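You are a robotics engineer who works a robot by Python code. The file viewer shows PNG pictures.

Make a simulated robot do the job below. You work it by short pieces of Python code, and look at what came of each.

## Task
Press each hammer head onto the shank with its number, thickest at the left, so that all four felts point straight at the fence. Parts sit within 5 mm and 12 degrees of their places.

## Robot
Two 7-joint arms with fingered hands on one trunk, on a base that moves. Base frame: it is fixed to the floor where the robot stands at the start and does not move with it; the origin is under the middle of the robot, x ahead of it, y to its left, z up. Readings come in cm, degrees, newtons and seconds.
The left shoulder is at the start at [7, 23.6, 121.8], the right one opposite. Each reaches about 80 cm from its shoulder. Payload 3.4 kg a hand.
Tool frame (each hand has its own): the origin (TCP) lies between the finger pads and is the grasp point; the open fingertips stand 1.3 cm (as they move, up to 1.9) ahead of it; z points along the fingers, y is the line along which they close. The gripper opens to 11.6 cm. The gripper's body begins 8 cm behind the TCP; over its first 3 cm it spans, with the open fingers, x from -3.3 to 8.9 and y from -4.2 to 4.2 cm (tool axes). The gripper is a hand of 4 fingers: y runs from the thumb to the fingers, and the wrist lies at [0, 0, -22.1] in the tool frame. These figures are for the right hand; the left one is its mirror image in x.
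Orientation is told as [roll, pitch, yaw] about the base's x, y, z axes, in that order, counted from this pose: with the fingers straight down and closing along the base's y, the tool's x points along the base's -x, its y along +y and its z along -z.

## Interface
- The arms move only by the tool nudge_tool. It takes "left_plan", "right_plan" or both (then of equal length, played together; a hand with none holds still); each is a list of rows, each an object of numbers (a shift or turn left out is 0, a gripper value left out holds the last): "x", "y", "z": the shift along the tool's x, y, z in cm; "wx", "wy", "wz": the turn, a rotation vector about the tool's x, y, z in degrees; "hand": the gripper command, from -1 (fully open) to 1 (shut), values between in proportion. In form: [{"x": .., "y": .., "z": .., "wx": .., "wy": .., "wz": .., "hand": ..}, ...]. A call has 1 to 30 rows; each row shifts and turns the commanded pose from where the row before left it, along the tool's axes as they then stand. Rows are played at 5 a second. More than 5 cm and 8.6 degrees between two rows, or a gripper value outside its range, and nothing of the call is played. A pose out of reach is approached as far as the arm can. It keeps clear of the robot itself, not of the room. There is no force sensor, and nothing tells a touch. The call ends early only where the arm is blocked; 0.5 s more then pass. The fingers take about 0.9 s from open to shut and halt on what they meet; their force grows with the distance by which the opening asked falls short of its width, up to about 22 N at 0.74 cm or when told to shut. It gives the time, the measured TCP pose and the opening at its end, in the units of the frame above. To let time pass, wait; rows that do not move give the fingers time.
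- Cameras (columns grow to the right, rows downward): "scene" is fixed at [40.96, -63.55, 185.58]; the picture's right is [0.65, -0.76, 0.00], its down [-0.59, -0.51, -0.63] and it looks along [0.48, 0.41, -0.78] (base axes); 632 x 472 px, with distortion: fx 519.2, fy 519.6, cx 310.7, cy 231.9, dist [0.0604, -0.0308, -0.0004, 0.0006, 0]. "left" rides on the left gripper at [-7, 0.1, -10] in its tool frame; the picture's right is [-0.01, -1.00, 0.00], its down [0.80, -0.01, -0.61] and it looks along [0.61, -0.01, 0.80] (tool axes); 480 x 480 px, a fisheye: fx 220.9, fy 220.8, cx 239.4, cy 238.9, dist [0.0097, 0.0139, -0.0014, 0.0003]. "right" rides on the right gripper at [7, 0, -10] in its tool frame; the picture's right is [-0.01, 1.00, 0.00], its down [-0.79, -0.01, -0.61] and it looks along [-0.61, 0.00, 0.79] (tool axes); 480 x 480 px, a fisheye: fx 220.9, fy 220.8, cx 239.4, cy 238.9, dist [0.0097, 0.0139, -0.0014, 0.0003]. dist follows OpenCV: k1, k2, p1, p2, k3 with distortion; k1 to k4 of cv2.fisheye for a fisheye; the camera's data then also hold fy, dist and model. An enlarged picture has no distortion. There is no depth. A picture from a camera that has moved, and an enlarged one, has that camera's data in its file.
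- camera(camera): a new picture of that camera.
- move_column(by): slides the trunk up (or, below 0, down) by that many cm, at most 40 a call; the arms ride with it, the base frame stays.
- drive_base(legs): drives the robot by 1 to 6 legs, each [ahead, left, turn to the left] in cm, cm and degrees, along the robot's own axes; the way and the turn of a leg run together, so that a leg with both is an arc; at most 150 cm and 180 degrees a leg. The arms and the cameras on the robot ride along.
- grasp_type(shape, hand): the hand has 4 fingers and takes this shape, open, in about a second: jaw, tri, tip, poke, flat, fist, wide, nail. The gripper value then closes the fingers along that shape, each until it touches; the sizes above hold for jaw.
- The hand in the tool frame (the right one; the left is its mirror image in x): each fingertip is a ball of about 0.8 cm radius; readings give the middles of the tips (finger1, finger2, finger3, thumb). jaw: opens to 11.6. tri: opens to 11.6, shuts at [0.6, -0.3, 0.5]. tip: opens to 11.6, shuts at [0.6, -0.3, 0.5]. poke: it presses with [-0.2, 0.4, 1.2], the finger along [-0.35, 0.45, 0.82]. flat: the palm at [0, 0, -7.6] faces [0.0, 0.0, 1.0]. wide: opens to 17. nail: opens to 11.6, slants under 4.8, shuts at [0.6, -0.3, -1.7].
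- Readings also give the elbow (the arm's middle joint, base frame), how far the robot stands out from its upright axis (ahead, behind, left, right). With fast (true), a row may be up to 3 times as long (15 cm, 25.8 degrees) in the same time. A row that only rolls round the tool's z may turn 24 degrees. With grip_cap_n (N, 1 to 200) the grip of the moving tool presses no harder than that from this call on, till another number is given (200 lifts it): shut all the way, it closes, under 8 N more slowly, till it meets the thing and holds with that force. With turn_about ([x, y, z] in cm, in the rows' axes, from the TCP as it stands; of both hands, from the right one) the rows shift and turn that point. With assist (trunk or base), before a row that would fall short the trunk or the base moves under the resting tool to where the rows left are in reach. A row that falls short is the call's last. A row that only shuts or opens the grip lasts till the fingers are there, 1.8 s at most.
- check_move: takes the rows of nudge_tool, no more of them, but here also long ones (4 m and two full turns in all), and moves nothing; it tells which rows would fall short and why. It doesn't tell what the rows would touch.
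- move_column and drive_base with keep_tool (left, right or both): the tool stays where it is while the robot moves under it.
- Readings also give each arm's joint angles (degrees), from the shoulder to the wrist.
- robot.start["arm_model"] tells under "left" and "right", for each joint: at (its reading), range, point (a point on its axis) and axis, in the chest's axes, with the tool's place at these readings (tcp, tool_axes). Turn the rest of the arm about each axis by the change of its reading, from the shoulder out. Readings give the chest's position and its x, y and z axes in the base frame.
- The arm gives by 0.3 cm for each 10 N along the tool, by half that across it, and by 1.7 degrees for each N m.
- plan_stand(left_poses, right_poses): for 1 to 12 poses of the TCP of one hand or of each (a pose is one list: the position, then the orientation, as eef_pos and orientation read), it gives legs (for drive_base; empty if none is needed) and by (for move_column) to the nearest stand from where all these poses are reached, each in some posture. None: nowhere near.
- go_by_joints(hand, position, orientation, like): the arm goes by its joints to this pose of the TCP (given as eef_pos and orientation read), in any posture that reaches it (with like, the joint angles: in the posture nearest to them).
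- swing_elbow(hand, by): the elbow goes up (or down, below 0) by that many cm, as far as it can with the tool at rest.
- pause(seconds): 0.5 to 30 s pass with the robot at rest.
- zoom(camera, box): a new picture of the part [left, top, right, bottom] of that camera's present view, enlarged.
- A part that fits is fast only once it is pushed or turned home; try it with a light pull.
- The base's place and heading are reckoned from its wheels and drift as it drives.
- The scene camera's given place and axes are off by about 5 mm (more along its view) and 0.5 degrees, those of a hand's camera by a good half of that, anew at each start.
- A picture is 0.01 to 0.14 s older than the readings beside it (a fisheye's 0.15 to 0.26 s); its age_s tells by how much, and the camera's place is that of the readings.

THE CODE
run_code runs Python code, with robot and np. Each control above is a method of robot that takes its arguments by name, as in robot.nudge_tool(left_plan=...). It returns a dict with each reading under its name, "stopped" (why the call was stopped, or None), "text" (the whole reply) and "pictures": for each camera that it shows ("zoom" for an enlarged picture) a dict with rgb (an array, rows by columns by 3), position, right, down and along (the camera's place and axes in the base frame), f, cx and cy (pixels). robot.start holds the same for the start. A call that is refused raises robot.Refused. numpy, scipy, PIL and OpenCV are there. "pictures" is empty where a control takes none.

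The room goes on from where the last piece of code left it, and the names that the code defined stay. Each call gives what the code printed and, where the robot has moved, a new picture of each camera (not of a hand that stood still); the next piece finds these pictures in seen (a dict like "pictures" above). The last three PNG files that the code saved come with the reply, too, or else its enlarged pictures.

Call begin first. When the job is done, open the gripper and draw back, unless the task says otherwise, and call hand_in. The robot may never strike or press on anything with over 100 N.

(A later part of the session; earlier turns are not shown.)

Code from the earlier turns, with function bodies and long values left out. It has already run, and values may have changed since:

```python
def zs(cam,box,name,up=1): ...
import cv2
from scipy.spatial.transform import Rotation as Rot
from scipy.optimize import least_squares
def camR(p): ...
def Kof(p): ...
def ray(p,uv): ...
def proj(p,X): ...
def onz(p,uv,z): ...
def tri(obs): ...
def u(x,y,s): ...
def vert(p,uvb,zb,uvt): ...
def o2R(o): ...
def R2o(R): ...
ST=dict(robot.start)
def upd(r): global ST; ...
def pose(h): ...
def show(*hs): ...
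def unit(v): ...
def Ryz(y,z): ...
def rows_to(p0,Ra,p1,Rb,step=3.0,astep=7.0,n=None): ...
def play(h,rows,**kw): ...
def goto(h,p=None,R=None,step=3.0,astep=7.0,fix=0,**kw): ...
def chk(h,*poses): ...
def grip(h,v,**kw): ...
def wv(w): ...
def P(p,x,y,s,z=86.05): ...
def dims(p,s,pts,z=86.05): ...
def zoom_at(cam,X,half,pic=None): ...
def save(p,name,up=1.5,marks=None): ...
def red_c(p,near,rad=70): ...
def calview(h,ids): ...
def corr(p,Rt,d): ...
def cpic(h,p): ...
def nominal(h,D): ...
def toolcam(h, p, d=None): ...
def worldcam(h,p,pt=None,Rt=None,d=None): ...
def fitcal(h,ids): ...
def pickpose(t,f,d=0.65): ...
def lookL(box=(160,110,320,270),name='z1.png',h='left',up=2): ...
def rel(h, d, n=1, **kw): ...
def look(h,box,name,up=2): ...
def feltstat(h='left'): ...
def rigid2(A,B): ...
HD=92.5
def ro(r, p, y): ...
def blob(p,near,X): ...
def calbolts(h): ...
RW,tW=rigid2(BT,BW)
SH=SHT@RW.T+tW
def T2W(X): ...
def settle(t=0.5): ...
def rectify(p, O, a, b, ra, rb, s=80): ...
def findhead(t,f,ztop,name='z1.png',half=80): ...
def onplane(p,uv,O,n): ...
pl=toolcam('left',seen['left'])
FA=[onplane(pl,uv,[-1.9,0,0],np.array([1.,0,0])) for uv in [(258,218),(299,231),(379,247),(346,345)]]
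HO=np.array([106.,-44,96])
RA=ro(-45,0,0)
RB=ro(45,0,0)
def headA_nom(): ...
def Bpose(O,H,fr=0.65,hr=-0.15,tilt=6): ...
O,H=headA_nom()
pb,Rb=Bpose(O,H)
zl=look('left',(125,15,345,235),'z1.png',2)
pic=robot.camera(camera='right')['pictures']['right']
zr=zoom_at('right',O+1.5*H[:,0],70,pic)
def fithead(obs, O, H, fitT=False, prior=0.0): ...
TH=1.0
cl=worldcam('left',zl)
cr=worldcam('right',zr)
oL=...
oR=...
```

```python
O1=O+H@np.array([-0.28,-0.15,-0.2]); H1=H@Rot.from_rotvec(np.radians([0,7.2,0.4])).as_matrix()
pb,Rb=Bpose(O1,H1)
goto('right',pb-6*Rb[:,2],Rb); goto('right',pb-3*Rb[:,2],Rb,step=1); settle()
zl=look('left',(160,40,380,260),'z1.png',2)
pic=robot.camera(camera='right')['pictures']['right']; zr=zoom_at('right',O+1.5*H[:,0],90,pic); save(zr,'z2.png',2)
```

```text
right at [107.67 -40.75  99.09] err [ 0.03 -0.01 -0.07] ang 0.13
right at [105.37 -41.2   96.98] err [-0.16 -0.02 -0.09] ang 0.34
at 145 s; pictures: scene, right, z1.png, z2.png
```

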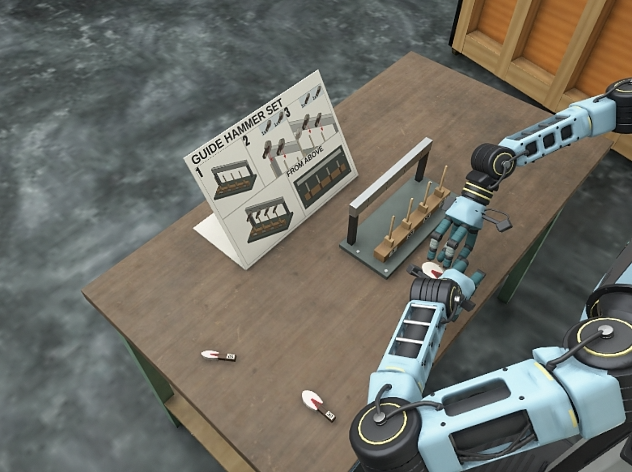

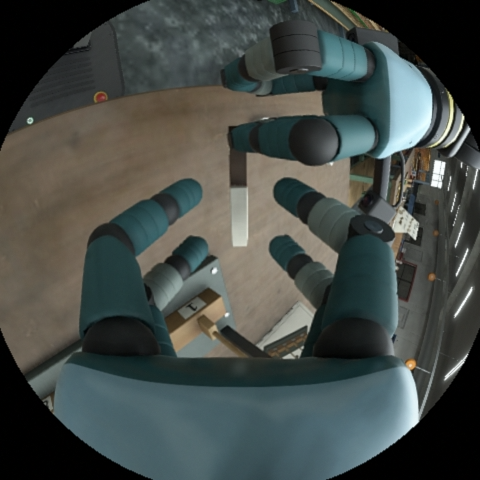

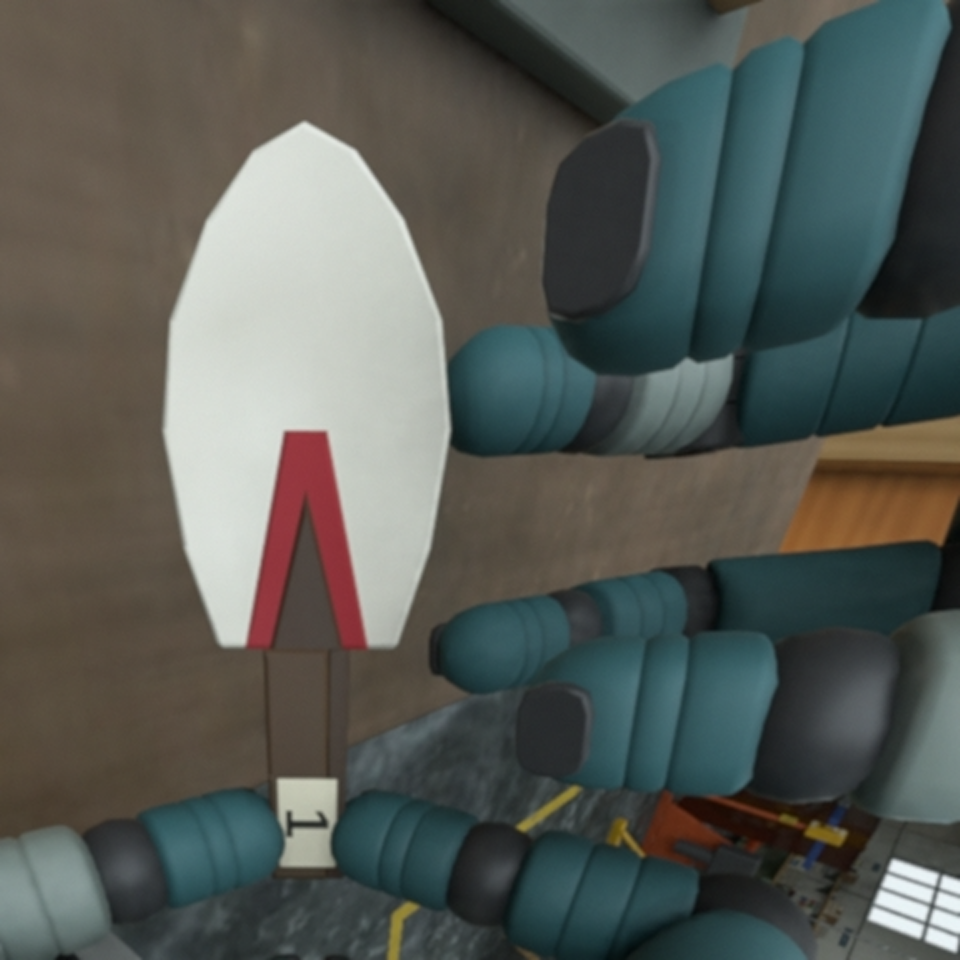

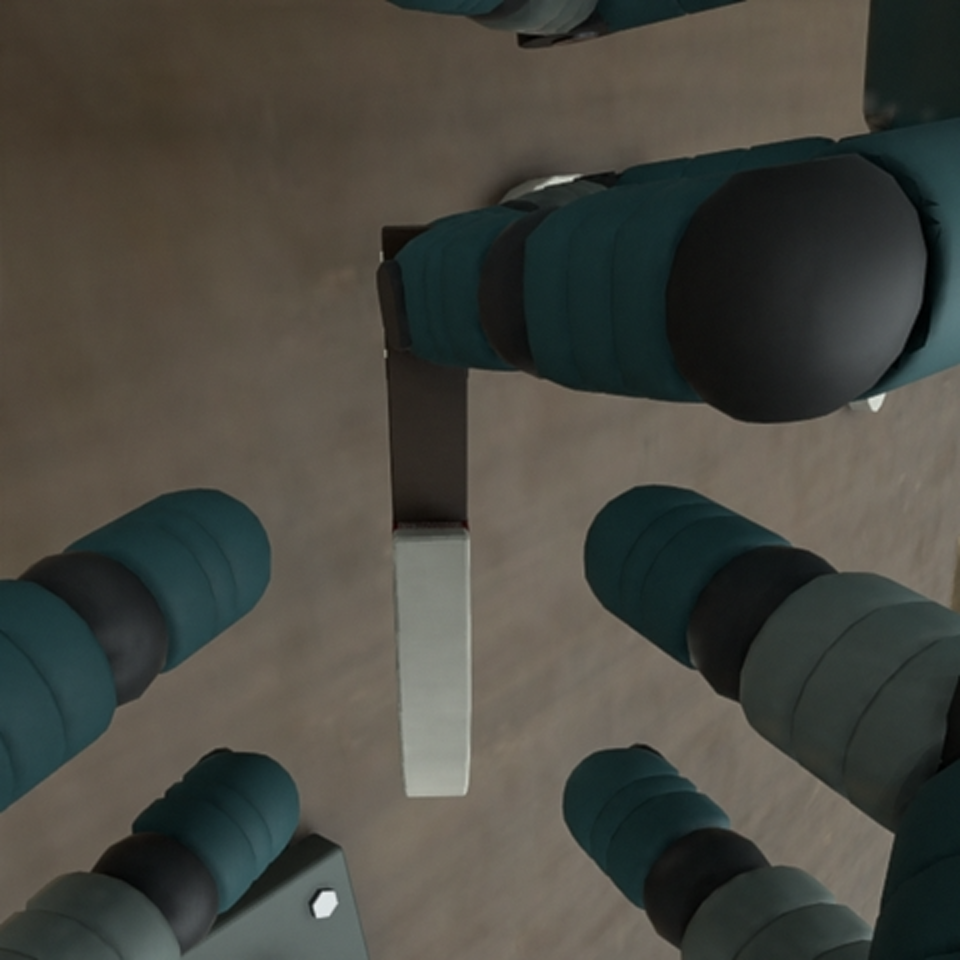

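```python
cl=worldcam('left',zl); cr=worldcam('right',zr)
oL=[(cl,m,u(*v,2)) for m,v in [((3.7,.25,1),(285,432)),((3.7,-.25,1),(327,432)),((1.3,.82,1),(247,648)),((1.3,-.82,1),(367,648)),((3.7,1.71,1),(163,431)),((3.7,-1.71,1),(451,430)),((6.1,0,1),(304,121)),((-.55,.47,1),(277,779)),((-.55,-.47,1),(335,779)),((-2.09,.47,1),(280,868)),((-2.09,-.47,1),(335,868))]]
OL,HL=fithead(oL,O1,H1,prior=0.3)
oR=[(cr,m,u(*v,2)) for m,v in [((-2.3,-.6,-1),(383,227)),((1.3,-1.2,-1),(393,532)),((1.3,-1.2,1),(470,531)),((5.95,-.52,-1),(406,796)),((5.95,-.52,1),(467,795))]]
OR,HR=fithead(oR,O1,H1,prior=0.3)
pt,Rt=pose('right')
tips=np.array([pt+Rt@np.array(t) for t in ST['right_fingertips']])
print('tips in head frame (right cam)',(tips-OR)@HR)
for uv in [(487,646),(513,390)]: print('left cam',HL.T@(onplane(cl,u(*uv,2),OL-2.6*HL[:,2],HL[:,2])-OL))
```

```text
shift(f,h,n) [0.15 0.09 0.3 ] rot [-1.07  0.45 -0.14] T 1.0 res [0.01 0.01 0.01 0.02 0.02 0.01 0.01 0.02 0.04 0.02 0.01] sd [0.03 0.01 0.03 2.06 0.74 0.19]
shift(f,h,n) [-0.04 -0.02 -0.01] rot [-0.74 -0.02 -1.24] T 1.0 res [0.01 0.02 0.02 0.01 0.  ] sd [0.08 0.03 0.09 1.8  0.24 0.83]
tips in head frame (right cam) [[ 1.06 -2.92  2.57]
 [ 4.83 -2.44  2.6 ]
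 [ 4.74 -2.45 -2.63]
 [ 0.99 -2.88 -2.6 ]]
left cam [ 0.98 -3.21 -2.6 ]
left cam [ 4.66 -3.07 -2.6 ]
at 145 s; pictures: none, as the robot has not moved
```

```python
def tool(h,n=1,**d):
    kw={k:d.pop(k) for k in list(d) if k in('grip_cap_n','turn_about')}
    rows=[{k:(float(v)/n if k!='hand' else float(v)) for k,v in d.items()} for i in range(n)]
    r=upd(robot.nudge_tool(**{h+'_plan':rows},**kw)); print(h,ST[h+'_eef_pos'],ST[h+'_orientation'],'w',ST[h+'_width'],np.array(ST[h+'_fingertips']).round(2).tolist()); return r
tool('right',n=5,z=2.9); grip('right',wv(2.6)); settle(0.8)
zl=look('left',(130,40,350,260),'z1.png',2)
zr=look('right',(150,110,370,330),'z2.png',2)
```

```text
right [103.44, -41.53, 95.17] [45.1, 9.8, 91.8] w 3.51 [[1.89, 2.55, 0.5], [-1.91, 2.6, 0.51], [-1.84, -2.63, 0.44], [1.94, -2.62, 0.48]]
right width 2.45 [[1.9, 1.45, 0.29], [-1.92, 1.37, 0.27], [-1.9, -1.42, 0.29], [1.97, -1.83, 0.32]]
at 149 s; pictures: scene, right, z1.png, z2.png
```

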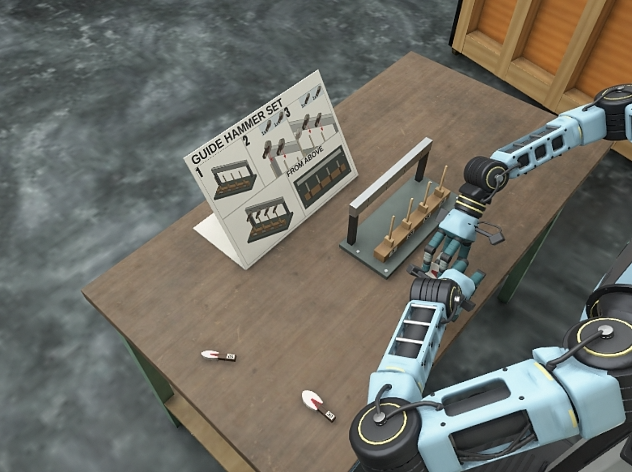

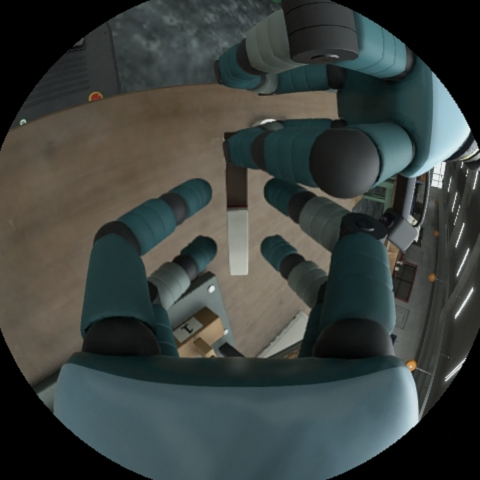

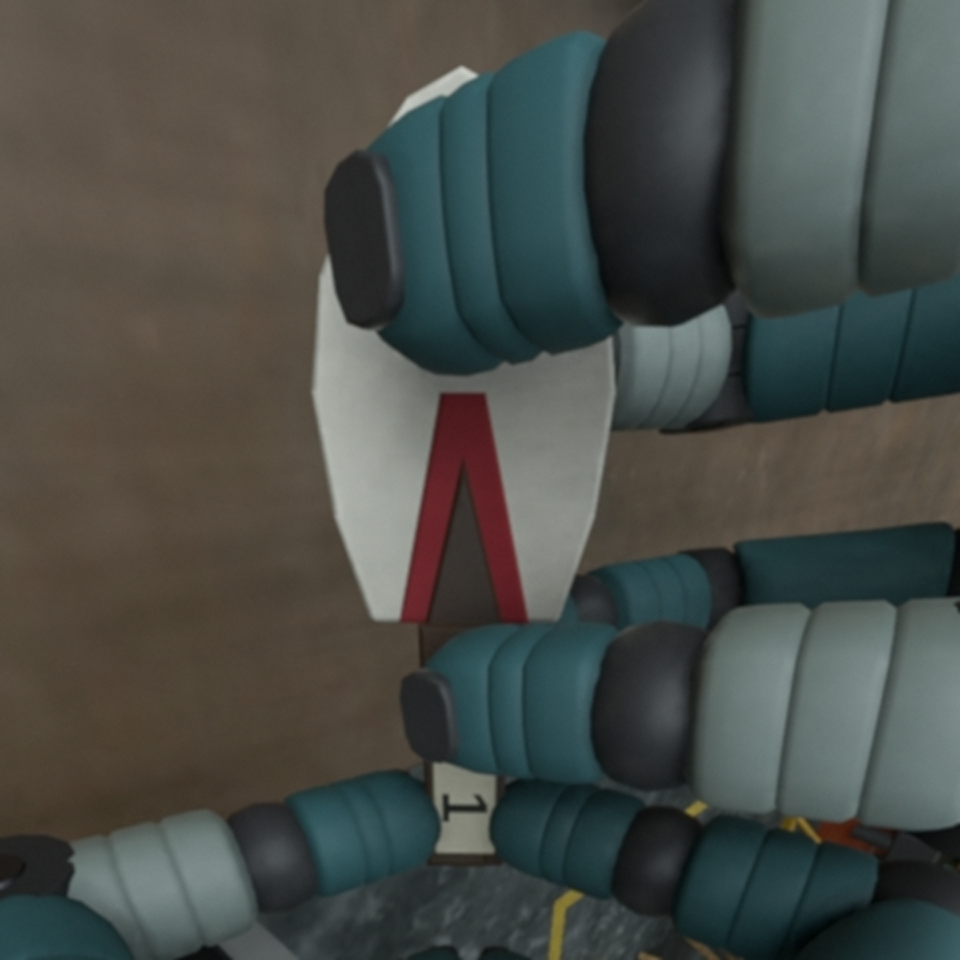

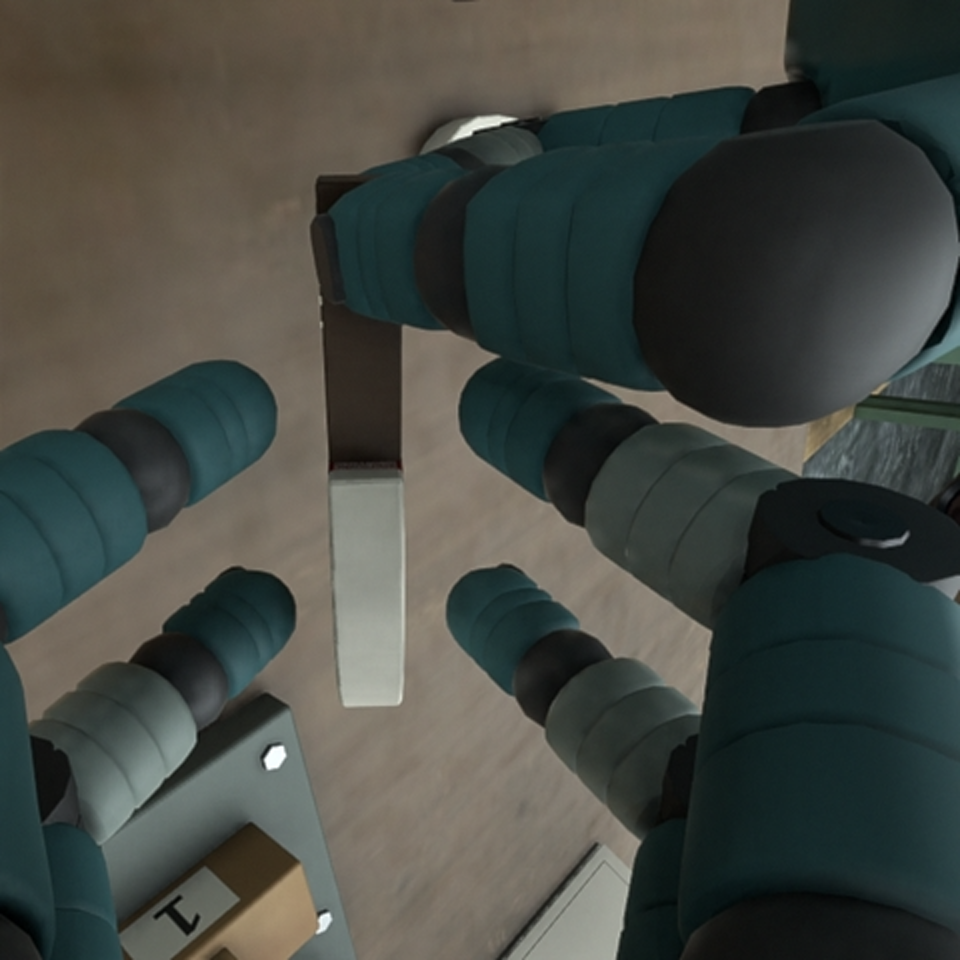

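```python
tool('right',z=0.17)
grip('right',1,grip_cap_n=6); settle()
grip('right',1,grip_cap_n=20); settle(); print(ST['right_width'],ST['right_fingertips'])
zl=look('left',(130,40,350,260),'z1.png',2)
zr=look('right',(150,110,370,330),'z2.png',2)
```

```text
right [103.33, -41.65, 94.9] [45.1, 9.8, 91.8] w 2.57 [[1.93, 2.08, 0.49], [-1.85, 2.03, 0.46], [-1.93, -2.09, 0.47], [1.84, -2.11, 0.4]]
right width 0.66 [[1.93, 1.0, 0.48], [-1.87, 1.0, 0.54], [-1.88, -1.26, 0.5], [1.9, -1.19, 0.35]]
right width 0.77 [[1.92, 0.96, 0.38], [-1.86, 0.96, 0.39], [-1.94, -1.04, 0.38], [1.95, -1.01, 0.42]]
0.8 [[1.92, 0.96, 0.38], [-1.86, 0.96, 0.39], [-1.94, -1.04, 0.38], [1.95, -1.01, 0.42]]
at 152 s; pictures: scene, right, z1.png, z2.png
```

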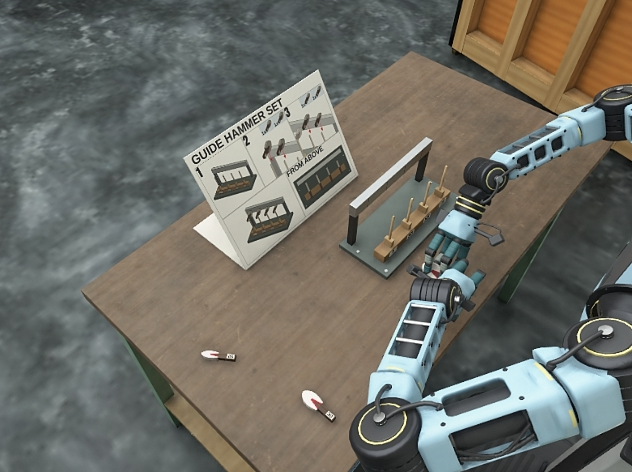

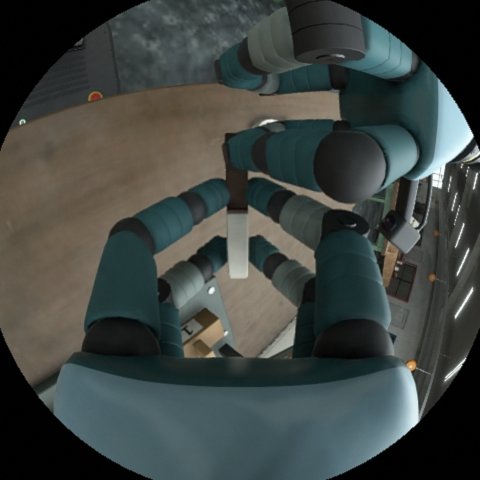

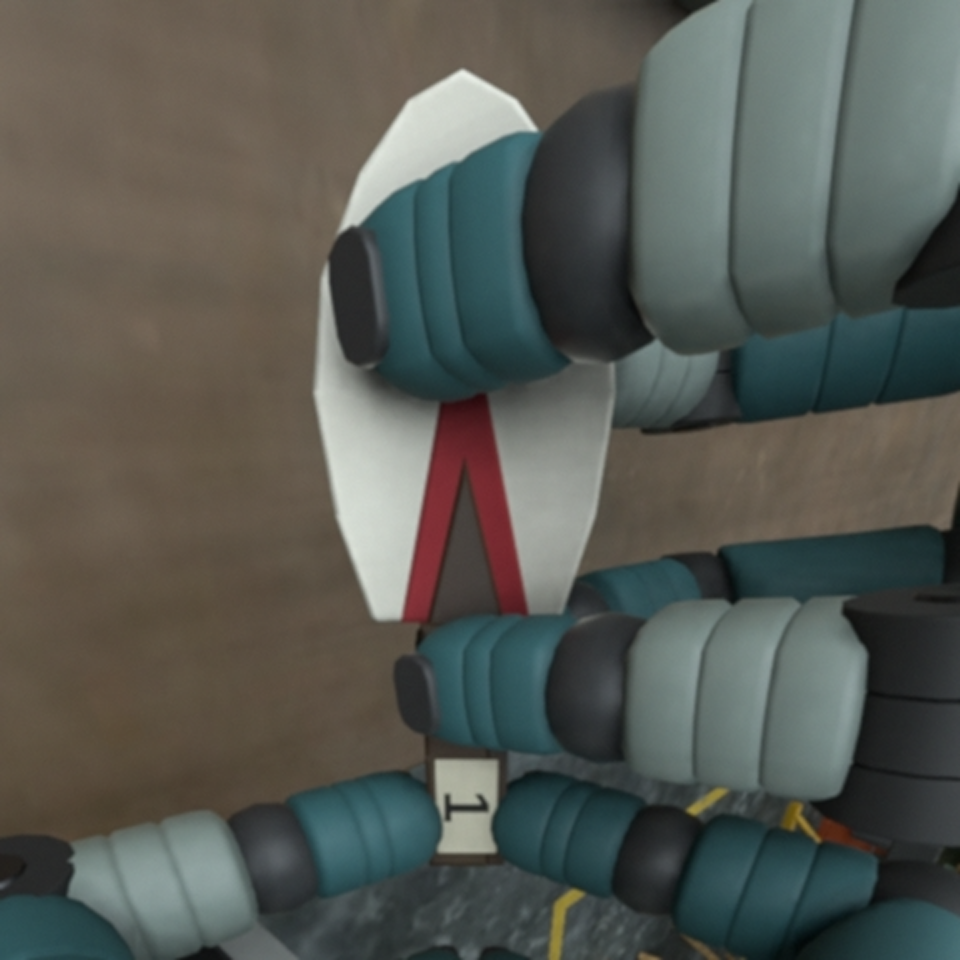

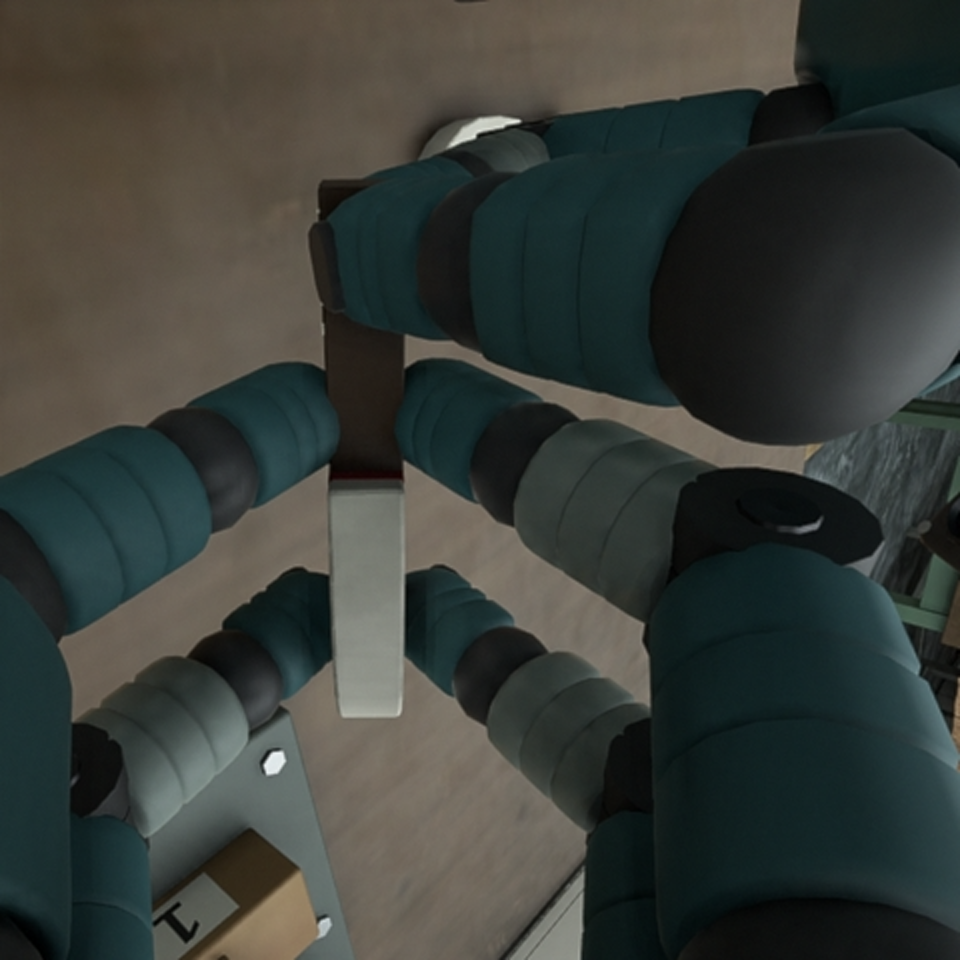

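```python
grip('left',wv(2.8)); settle()
tool('left',n=2,x=1.5,z=-1.0); tool('left',n=3,z=-6); settle()
zl=look('left',(150,50,330,230),'z1.png',2)
zr=look('right',(150,110,330,290),'z2.png',2)
show()
```

```text
left width 2.84 [[-1.9, 2.23, -1.69], [1.94, 2.04, -1.85], [1.88, -2.19, -1.88], [-1.91, -2.16, -1.77]]
left [103.29, -49.11, 94.74] [-45.2, -0.2, 92.9] w 2.8 [[-1.9, 2.23, -1.69], [1.9, 2.26, -1.77], [1.88, -2.19, -1.88], [-1.87, -2.23, -1.67]]
left [99.14, -49.29, 98.79] [-45.3, -0.1, 92.8] w 2.79 [[-1.9, 2.23, -1.69], [1.9, 2.26, -1.77], [1.88, -2.19, -1.88], [-1.87, -2.23, -1.67]]
left [99.16, -49.31, 98.78] [-45.4, -0.1, 92.8] w 2.79 q [61.7, 73.6, -91.3, 137.4, -89.8, 37.4, -38.7] elb [58.04, -65.52, 122.7]
right [103.23, -41.58, 94.84] [45.1, 9.8, 91.8] w 0.8 q [61.9, 41.5, -89.4, 108.0, -84.1, 42.4, 147.2] elb [146.29, -50.49, 116.9]
at 157 s; pictures: scene, left, z1.png, z2.png
```

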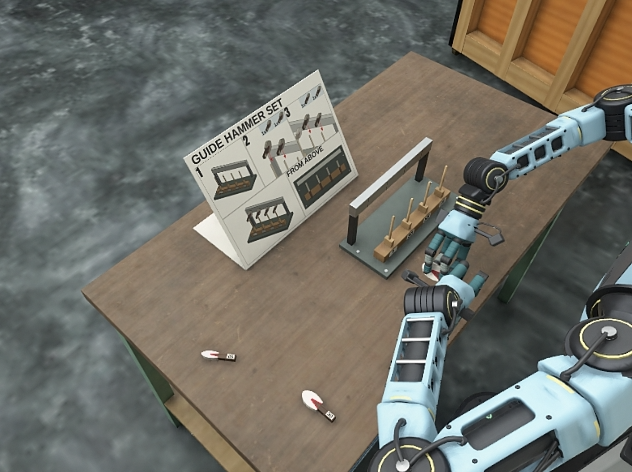

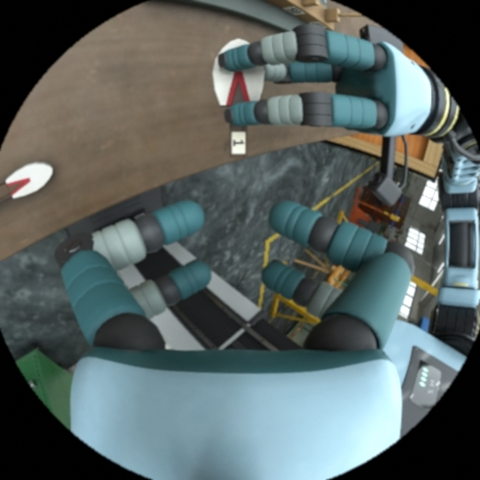

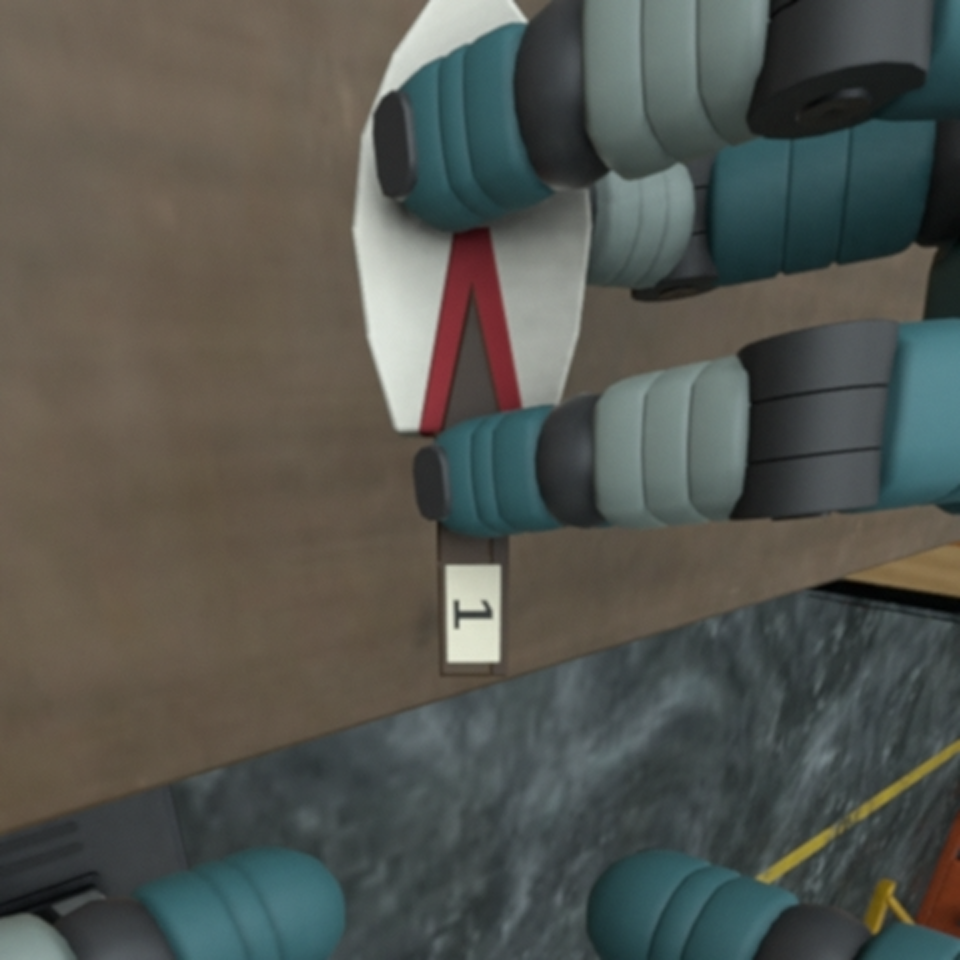

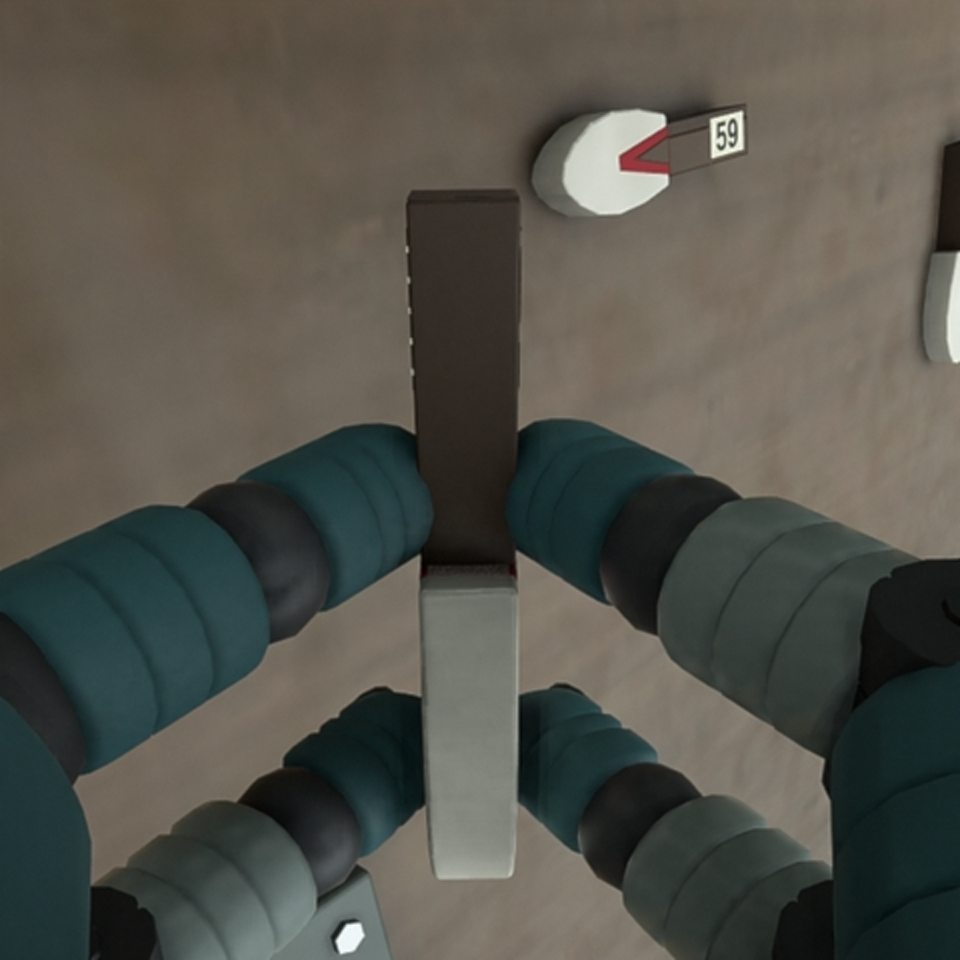

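```python
cl=worldcam('left',zl); cr=worldcam('right',zr)
oL=[(cl,m,u(*v,2)) for m,v in [((3.7,-.25,1),(488,228)),((1.3,.82,1),(420,433)),((3.7,1.71,1),(353,230)),((2.5,1.59,1),(367,335)),((2.5,-1.59,1),(580,333)),((-.55,.47,1),(444,564)),((-.55,-.47,1),(502,564)),((-2.09,.47,1),(447,663)),((-2.09,-.47,1),(500,663))]]
OL,HL=fithead(oL,O1,H1,prior=0.3)
oR=[(cr,m,u(*v,2)) for m,v in [((-2.3,-.6,-1),(407,202)),((-2.3,-.6,1),(519,201)),((-2.3,.6,-1),(412,190)),((-2.3,.6,1),(515,189)),((1.3,-1.2,-1),(419,589)),((1.3,-1.2,1),(518,588)),((5.95,-.52,-1),(436,879)),((5.95,-.52,1),(513,878))]]
OR,HR=fithead(oR,O1,H1,prior=0.1)
def inB(O,H,c):
    o=c['Rt'].T@(O-c['pt']); Hh=c['Rt'].T@H; print('O in B',o,'f',Hh[:,0].round(3),'h',Hh[:,1].round(3),'tilt',np.degrees(np.arctan2(Hh[2,0],-Hh[0,0])).round(2)); return o,Hh
oBL,HBL=inB(OL,HL,cr); oBR,HBR=inB(OR,HR,cr)
def viewpose(X,az,dist,dz=-3,el=0):
    # left camera at distance dist from X, looking along azimuth az (0 = along the row of shanks)
    a=np.radians(az+HD-90); e=np.radians(el); d=np.array([np.cos(a)*np.cos(e),np.sin(a)*np.cos(e),-np.sin(e)])
    x=np.array([np.sin(a),-np.cos(a),0]); R=np.stack([x,np.cross(d,x),d],1)
    C=np.array(X)-dist*d+[0,0,dz]; return C-R@np.array([-7.1,-0.2,-10.3]),R
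for k in (0,3):
  for az in (10,60):
    p,R=viewpose(SH[k],az,16,0,10); print(k,az,p,R2o(R)); chk('left',([92,-46,99],RA),(p,R))
```

```text
shift(f,h,n) [0.05 0.09 0.27] rot [-1.5   1.21  0.37] T 1.0 res [0.02 0.02 0.01 0.01 0.02 0.02 0.02 0.   0.  ] sd [0.07 0.01 0.07 2.24 2.01 0.24]
shift(f,h,n) [-0.07 -0.26  0.06] rot [-0.28  0.36  0.14] T 1.0 res [0.01 0.01 0.02 0.02 0.02 0.02 0.02 0.03] sd [0.04 0.02 0.04 0.98 0.19 0.52]
O in B [2.53 0.18 0.59] f [-0.99 -0.02 -0.09] h [-0.09 -0.03  0.99] tilt -5.4
O in B [ 2.68 -0.03  0.26] f [-0.99 -0.   -0.1 ] h [-0.1  -0.01  0.99] tilt -5.6
0 10 [102.32 -35.06  99.7 ] [-80.    0.  102.5]
every row is in reach
left fingertips at the last pose, as now bent (base frame): [[99.8, -33.6, 98.0], [100.6, -37.3, 98.0], [101.3, -37.1, 102.3], [100.6, -33.4, 102.3]]
0 60 [109.99 -35.2   99.7 ] [-80.    0.  152.5]
left hand would fall short: row 4 (row 4: the arm would meet the robot's body; short by 0.7 cm and 2.0 degrees; another posture of the arm reaches the last pose; with assist the robot looks for a place from which the rows are in reach)
left fingertips at the last pose, as now bent (base frame): [[107.3, -36.1, 97.9], [110.6, -37.9, 97.9], [111.0, -37.3, 102.3], [107.6, -35.4, 102.3]]
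3 10 [123.36 -33.91  99.7 ] [-80.    0.  102.5]
left hand would fall short: row 3 (row 3: the arm would meet the other arm; short by 9.7 cm and 10.0 degrees; the last pose is in reach with the trunk moved by -25.0 cm; with assist the robot looks for a place from which the rows are in reach)
left fingertips at the last pose, as now bent (base frame): [[120.9, -32.5, 97.9], [121.6, -36.2, 97.9], [122.4, -36.1, 102.2], [121.7, -32.3, 102.2]]
3 60 [131.03 -34.05  99.7 ] [-80.    0.  152.5]
left hand would fall short: row 3, 4 (row 3: the arm would meet the other arm; short by 4.5 cm and 7.0 degrees; the last pose is in reach with the trunk moved by -25.0 cm; with assist the robot looks for a place from which the rows are in reach)
left fingertips at the last pose, as now bent (base frame): [[128.3, -35.0, 97.9], [131.7, -36.8, 97.9], [132.0, -36.2, 102.2], [128.7, -34.3, 102.2]]
at 157 s; pictures: scene
```

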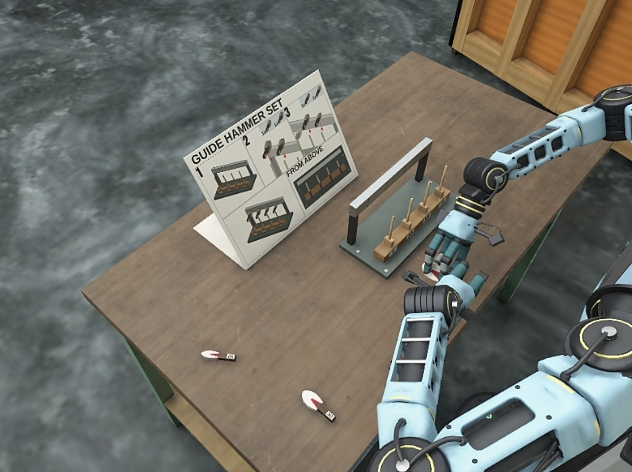

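```python
oB=np.array([2.63,-0.02,0.40]); HB=HBR.copy()
def rackH():
    e=unit(SH[3]-SH[0]); f=np.cross([0,0,1],e); h=np.array([0,0,-1.]); return np.stack([f,h,np.cross(f,h)],1)
HRK=rackH(); print(HRK)
def Bfor(O,H=None):
    H=HRK if H is None else H
    R=H@HB.T; return np.array(O)-R@oB,R
goto('left',[90,-46,99],RA)
S=np.array([106.0,-27.0,98.7])
pb,Rb=Bfor(S+[0,0,3.1]); print(pb,R2o(Rb))
goto('right',[106,-40,106],Rb); goto('right',pb+[0,0,4],Rb); 
p,R=viewpose(S,8,16,-3.5,10)
goto('left',p+[-6,-3,3],R); goto('left',p,R); settle()
pic=robot.camera(camera='left')['pictures']['left']
zl=zoom_at('left',S+[0,1,3],70,pic); save(zl,'z1.png',2)
show()
```

```text
[[-0.05  0.   -1.  ]
 [ 1.    0.   -0.05]
 [ 0.   -1.   -0.  ]]
left at [ 89.96 -45.84  99.11] err [-0.04  0.16  0.11] ang 0.37
[105.83 -24.35 101.94] [ 0.29  5.6  93.2 ]
right at [106.17 -39.97 106.04] err [0.17 0.03 0.04] ang 0.22
right at [105.72 -24.28 105.88] err [-0.11  0.07 -0.06] ang 0.21
left at [ 95.56 -37.98  98.88] err [-0.18  0.03 -0.11] ang 0.22
left at [101.89 -34.98  96.03] err [0.15 0.03 0.04] ang 0.49
left [101.86, -34.99, 96.03] [-80.1, 0.2, 100.1] w 2.79 q [42.5, 50.7, -79.2, 91.9, -15.8, 38.1, -117.7] elb [63.79, -60.74, 114.2]
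right [105.67, -24.39, 105.92] [0.1, 5.5, 93.1] w 0.79 q [91.3, 1.4, -92.5, 50.1, -83.2, 92.3, 138.3] elb [128.11, -43.62, 128.42]
at 166 s; pictures: scene, right, left, z1.png
```

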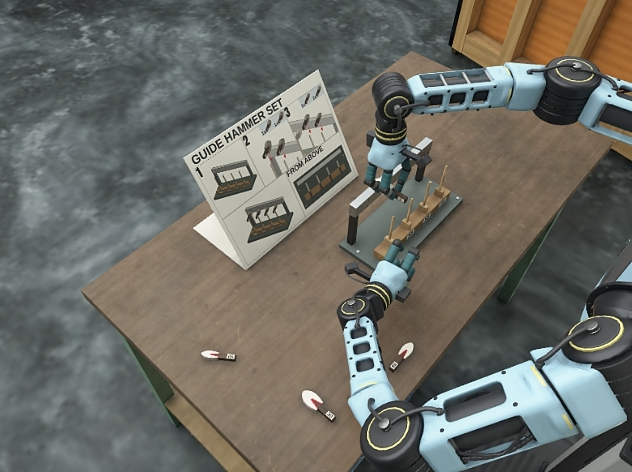

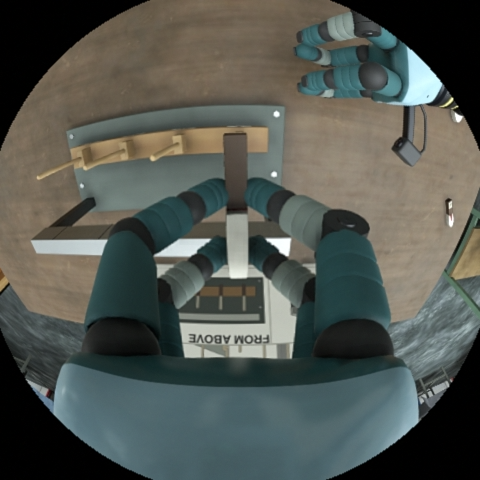

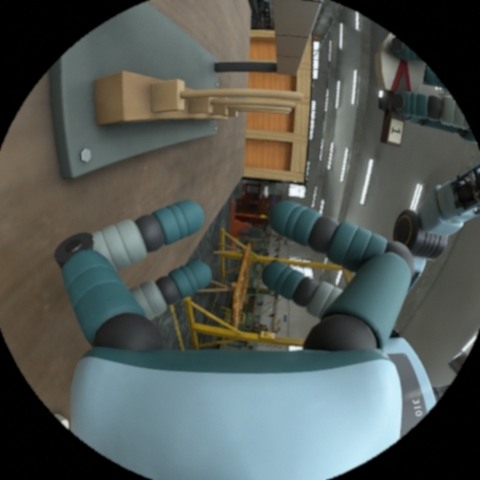

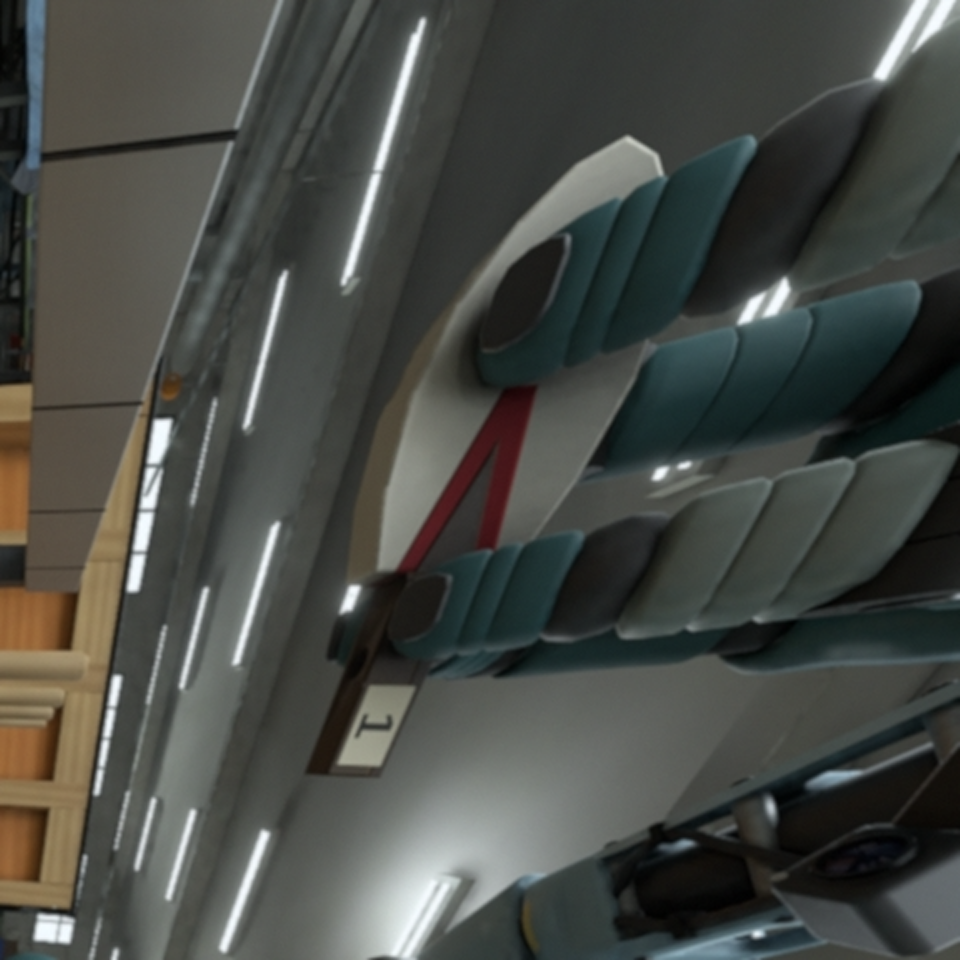

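```python
def virt(p,X,half,N=900,gamma=0.7):
    o=np.array(p['position'],float); a=unit(np.array(X)-o); r=unit(np.cross(a,[0,0,1])); d=np.cross(a,r)
    F=N/2/half*np.linalg.norm(np.array(X)-o); c=(N-1)/2
    U,V=np.meshgrid(np.arange(N),np.arange(N)); Pw=o+a*10+((U-c)/F*10)[...,None]*r+((V-c)/F*10)[...,None]*d
    uv=proj(p,Pw.reshape(-1,3)).reshape(N,N,2).astype(np.float32)
    im=cv2.remap(np.ascontiguousarray(p['rgb']),uv[...,0],uv[...,1],cv2.INTER_CUBIC)
    im=(255*(im/255.)**gamma).astype(np.uint8)
    return dict(rgb=im,position=o,right=r,down=d,along=a,f=F,cx=c,cy=c)
def closeup(h,X,half,name=None,marks=None,gamma=0.7):
    pic=robot.camera(camera=h)['pictures'][h]
    w=worldcam(h,pic) if h!='scene' else scenecam(pic)
    dist=np.linalg.norm(np.array(X)-w['position']); hp=max(40,1.15*half/dist*pic['f'])
    c=proj(w,X); Hh,W=pic['rgb'].shape[:2]; hx=hp*W/Hh
    x0=int(round(np.clip(c[0]-hx,0,W-2*hx))); y0=int(round(np.clip(c[1]-hp,0,Hh-2*hp)))
    z=robot.zoom(camera=h,box=[x0,y0,int(x0+2*hx),int(y0+2*hp)])['pictures']['zoom']
    z=worldcam(h,z) if h!='scene' else scenecam(z)
    v=virt(z,X,half,gamma=gamma)
    if name: save(v,name,1,None if marks is None else np.atleast_2d(proj(v,marks)))
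    return v
def scenecam(p):
    q=dict(p); q['position']=RW@np.array(p['position'])+tW*[1,1,0]+[0,0,0.3]
    for k in('right','down','along'): q[k]=RW@np.array(p[k])
    return q
def headW():
    pt,Rt=pose('right'); return pt+Rt@oB,Rt@HB
O,H=headW()
v1=closeup('left',O+[0,0,-0.5],2.8,'z1.png',gamma=0.45)
v2=closeup('left',S,2.5,'z2.png')
v3=closeup('scene',S+[0,1,3],7,'z3.png')
```

```text
at 166 s; pictures: z1.png, z2.png, z3.png
```

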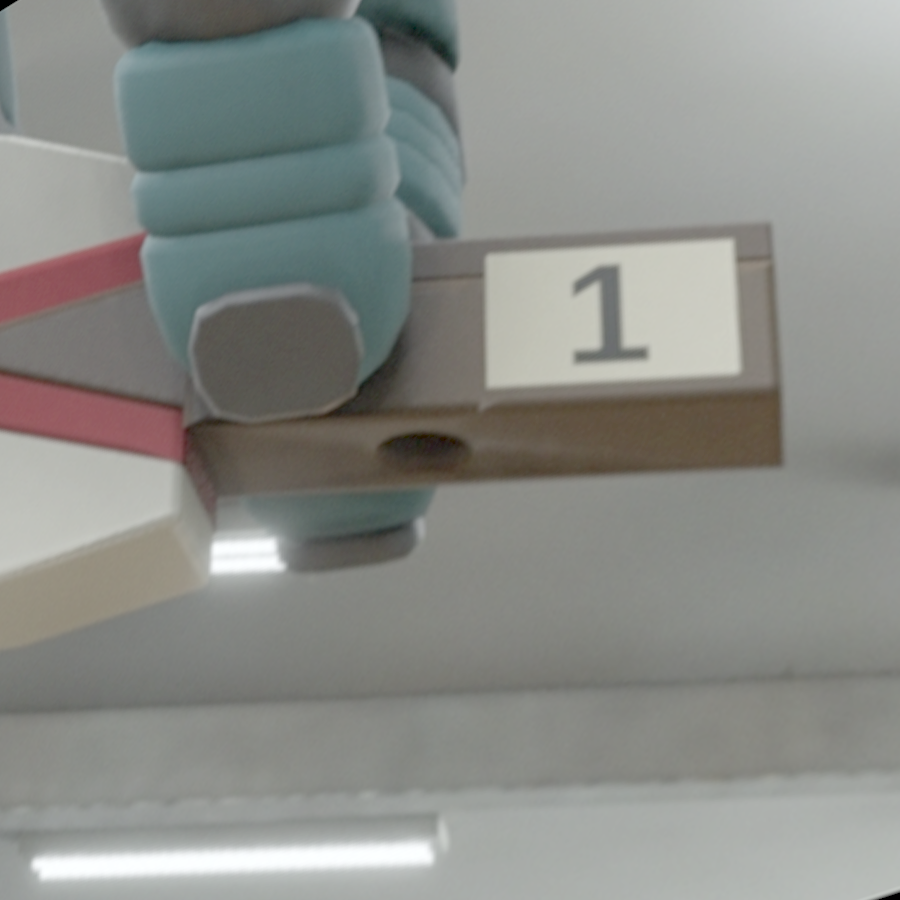

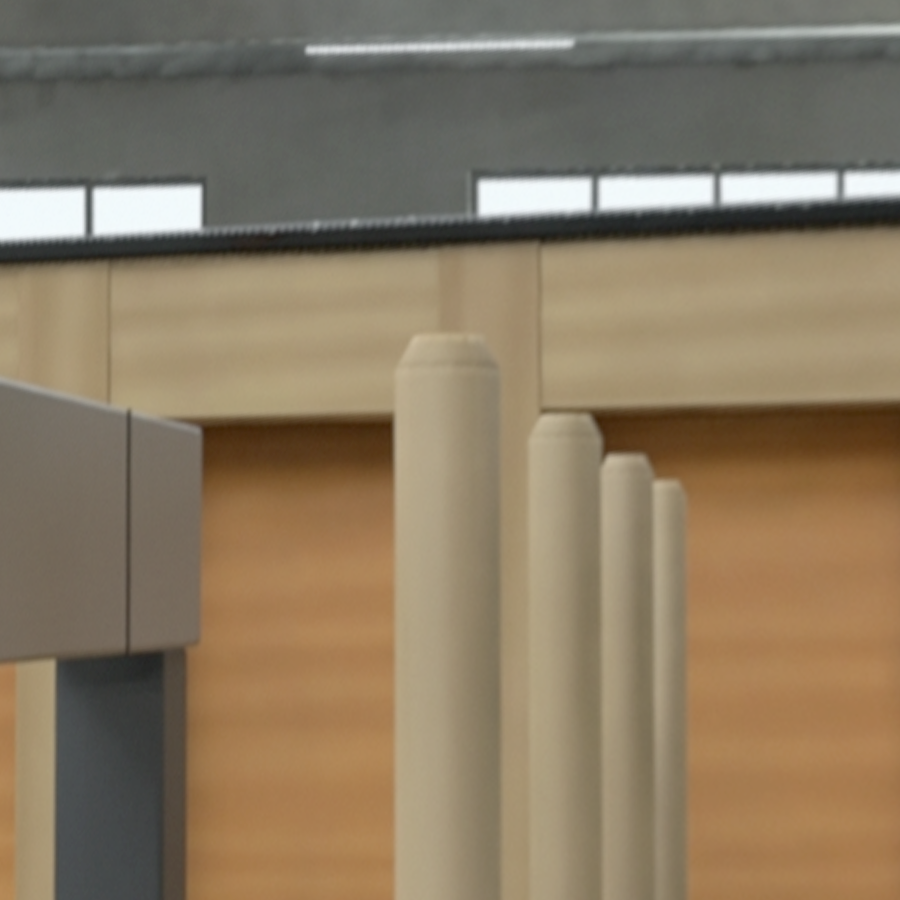

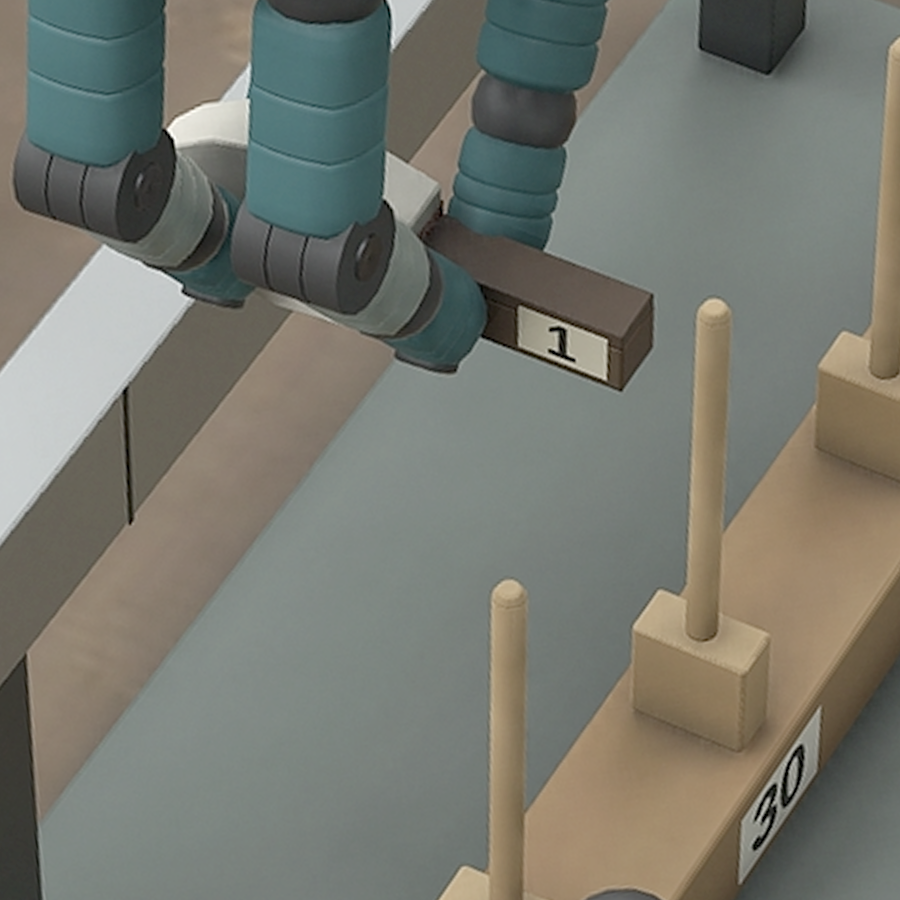

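```python
ob=[(v1,m,v) for m,v in [((-2.3,-.6,1),(770,223)),((-2.3,.6,1),(779,391)),((-2.3,.6,-1),(783,464)),((-.55,.47,1),(487,388)),((-.55,-.47,1),(485,254)),((-2.09,.47,1),(742,374)),((-2.09,-.47,1),(736,239)),((1.3,.82,1),(184,459)),((1.3,1.22,-1),(208,582))]]
Ov,Hv=fithead(ob,O,H,prior=0.3)
for uv in [(424,450),(377,452),(471,448)]: print(Hv.T@(onplane(v1,uv,Ov+0.6*Hv[:,1],Hv[:,1])-Ov))
print('shank top',onplane(v2,(447,335),S,np.array([1.,0,0])), 'hole',Ov+0.6*Hv[:,1])
print('tri',tri([(v2,(447,335)),(v3,(510,588))]))
rel('right',[0,0,-4.5],n=5); settle()
O,H=headW()
v1=closeup('left',S+[0,0,1.2],3.0,'z1.png',gamma=0.5)
v3=closeup('scene',S+[0,0,1.2],4,'z2.png')
```

```text
shift(f,h,n) [ 0.26 -0.06  0.11] rot [ 1.09 -0.75  0.3 ] T 1.0 res [0.03 0.01 0.02 0.01 0.   0.01 0.   0.02 0.02] sd [0.1  0.02 0.05 1.52 1.37 0.78]
[-0.11  0.6  -0.02]
[ 0.19  0.6  -0.02]
[-0.4   0.6  -0.03]
shank top [106.   -26.99  99.34] hole [105.7  -26.79 105.23]
tri (array([105.87, -27.1 ,  99.3 ]), [0.1, 0.1])
right [105.59, -24.31, 101.51] [0.1, 5.5, 93.1] w 0.79 [[1.81, 0.89, 0.4], [-1.86, 0.96, 0.39], [-1.96, -0.91, 0.49], [1.89, -1.11, 0.4]]
at 168 s; pictures: scene, right, z1.png, z2.png
```

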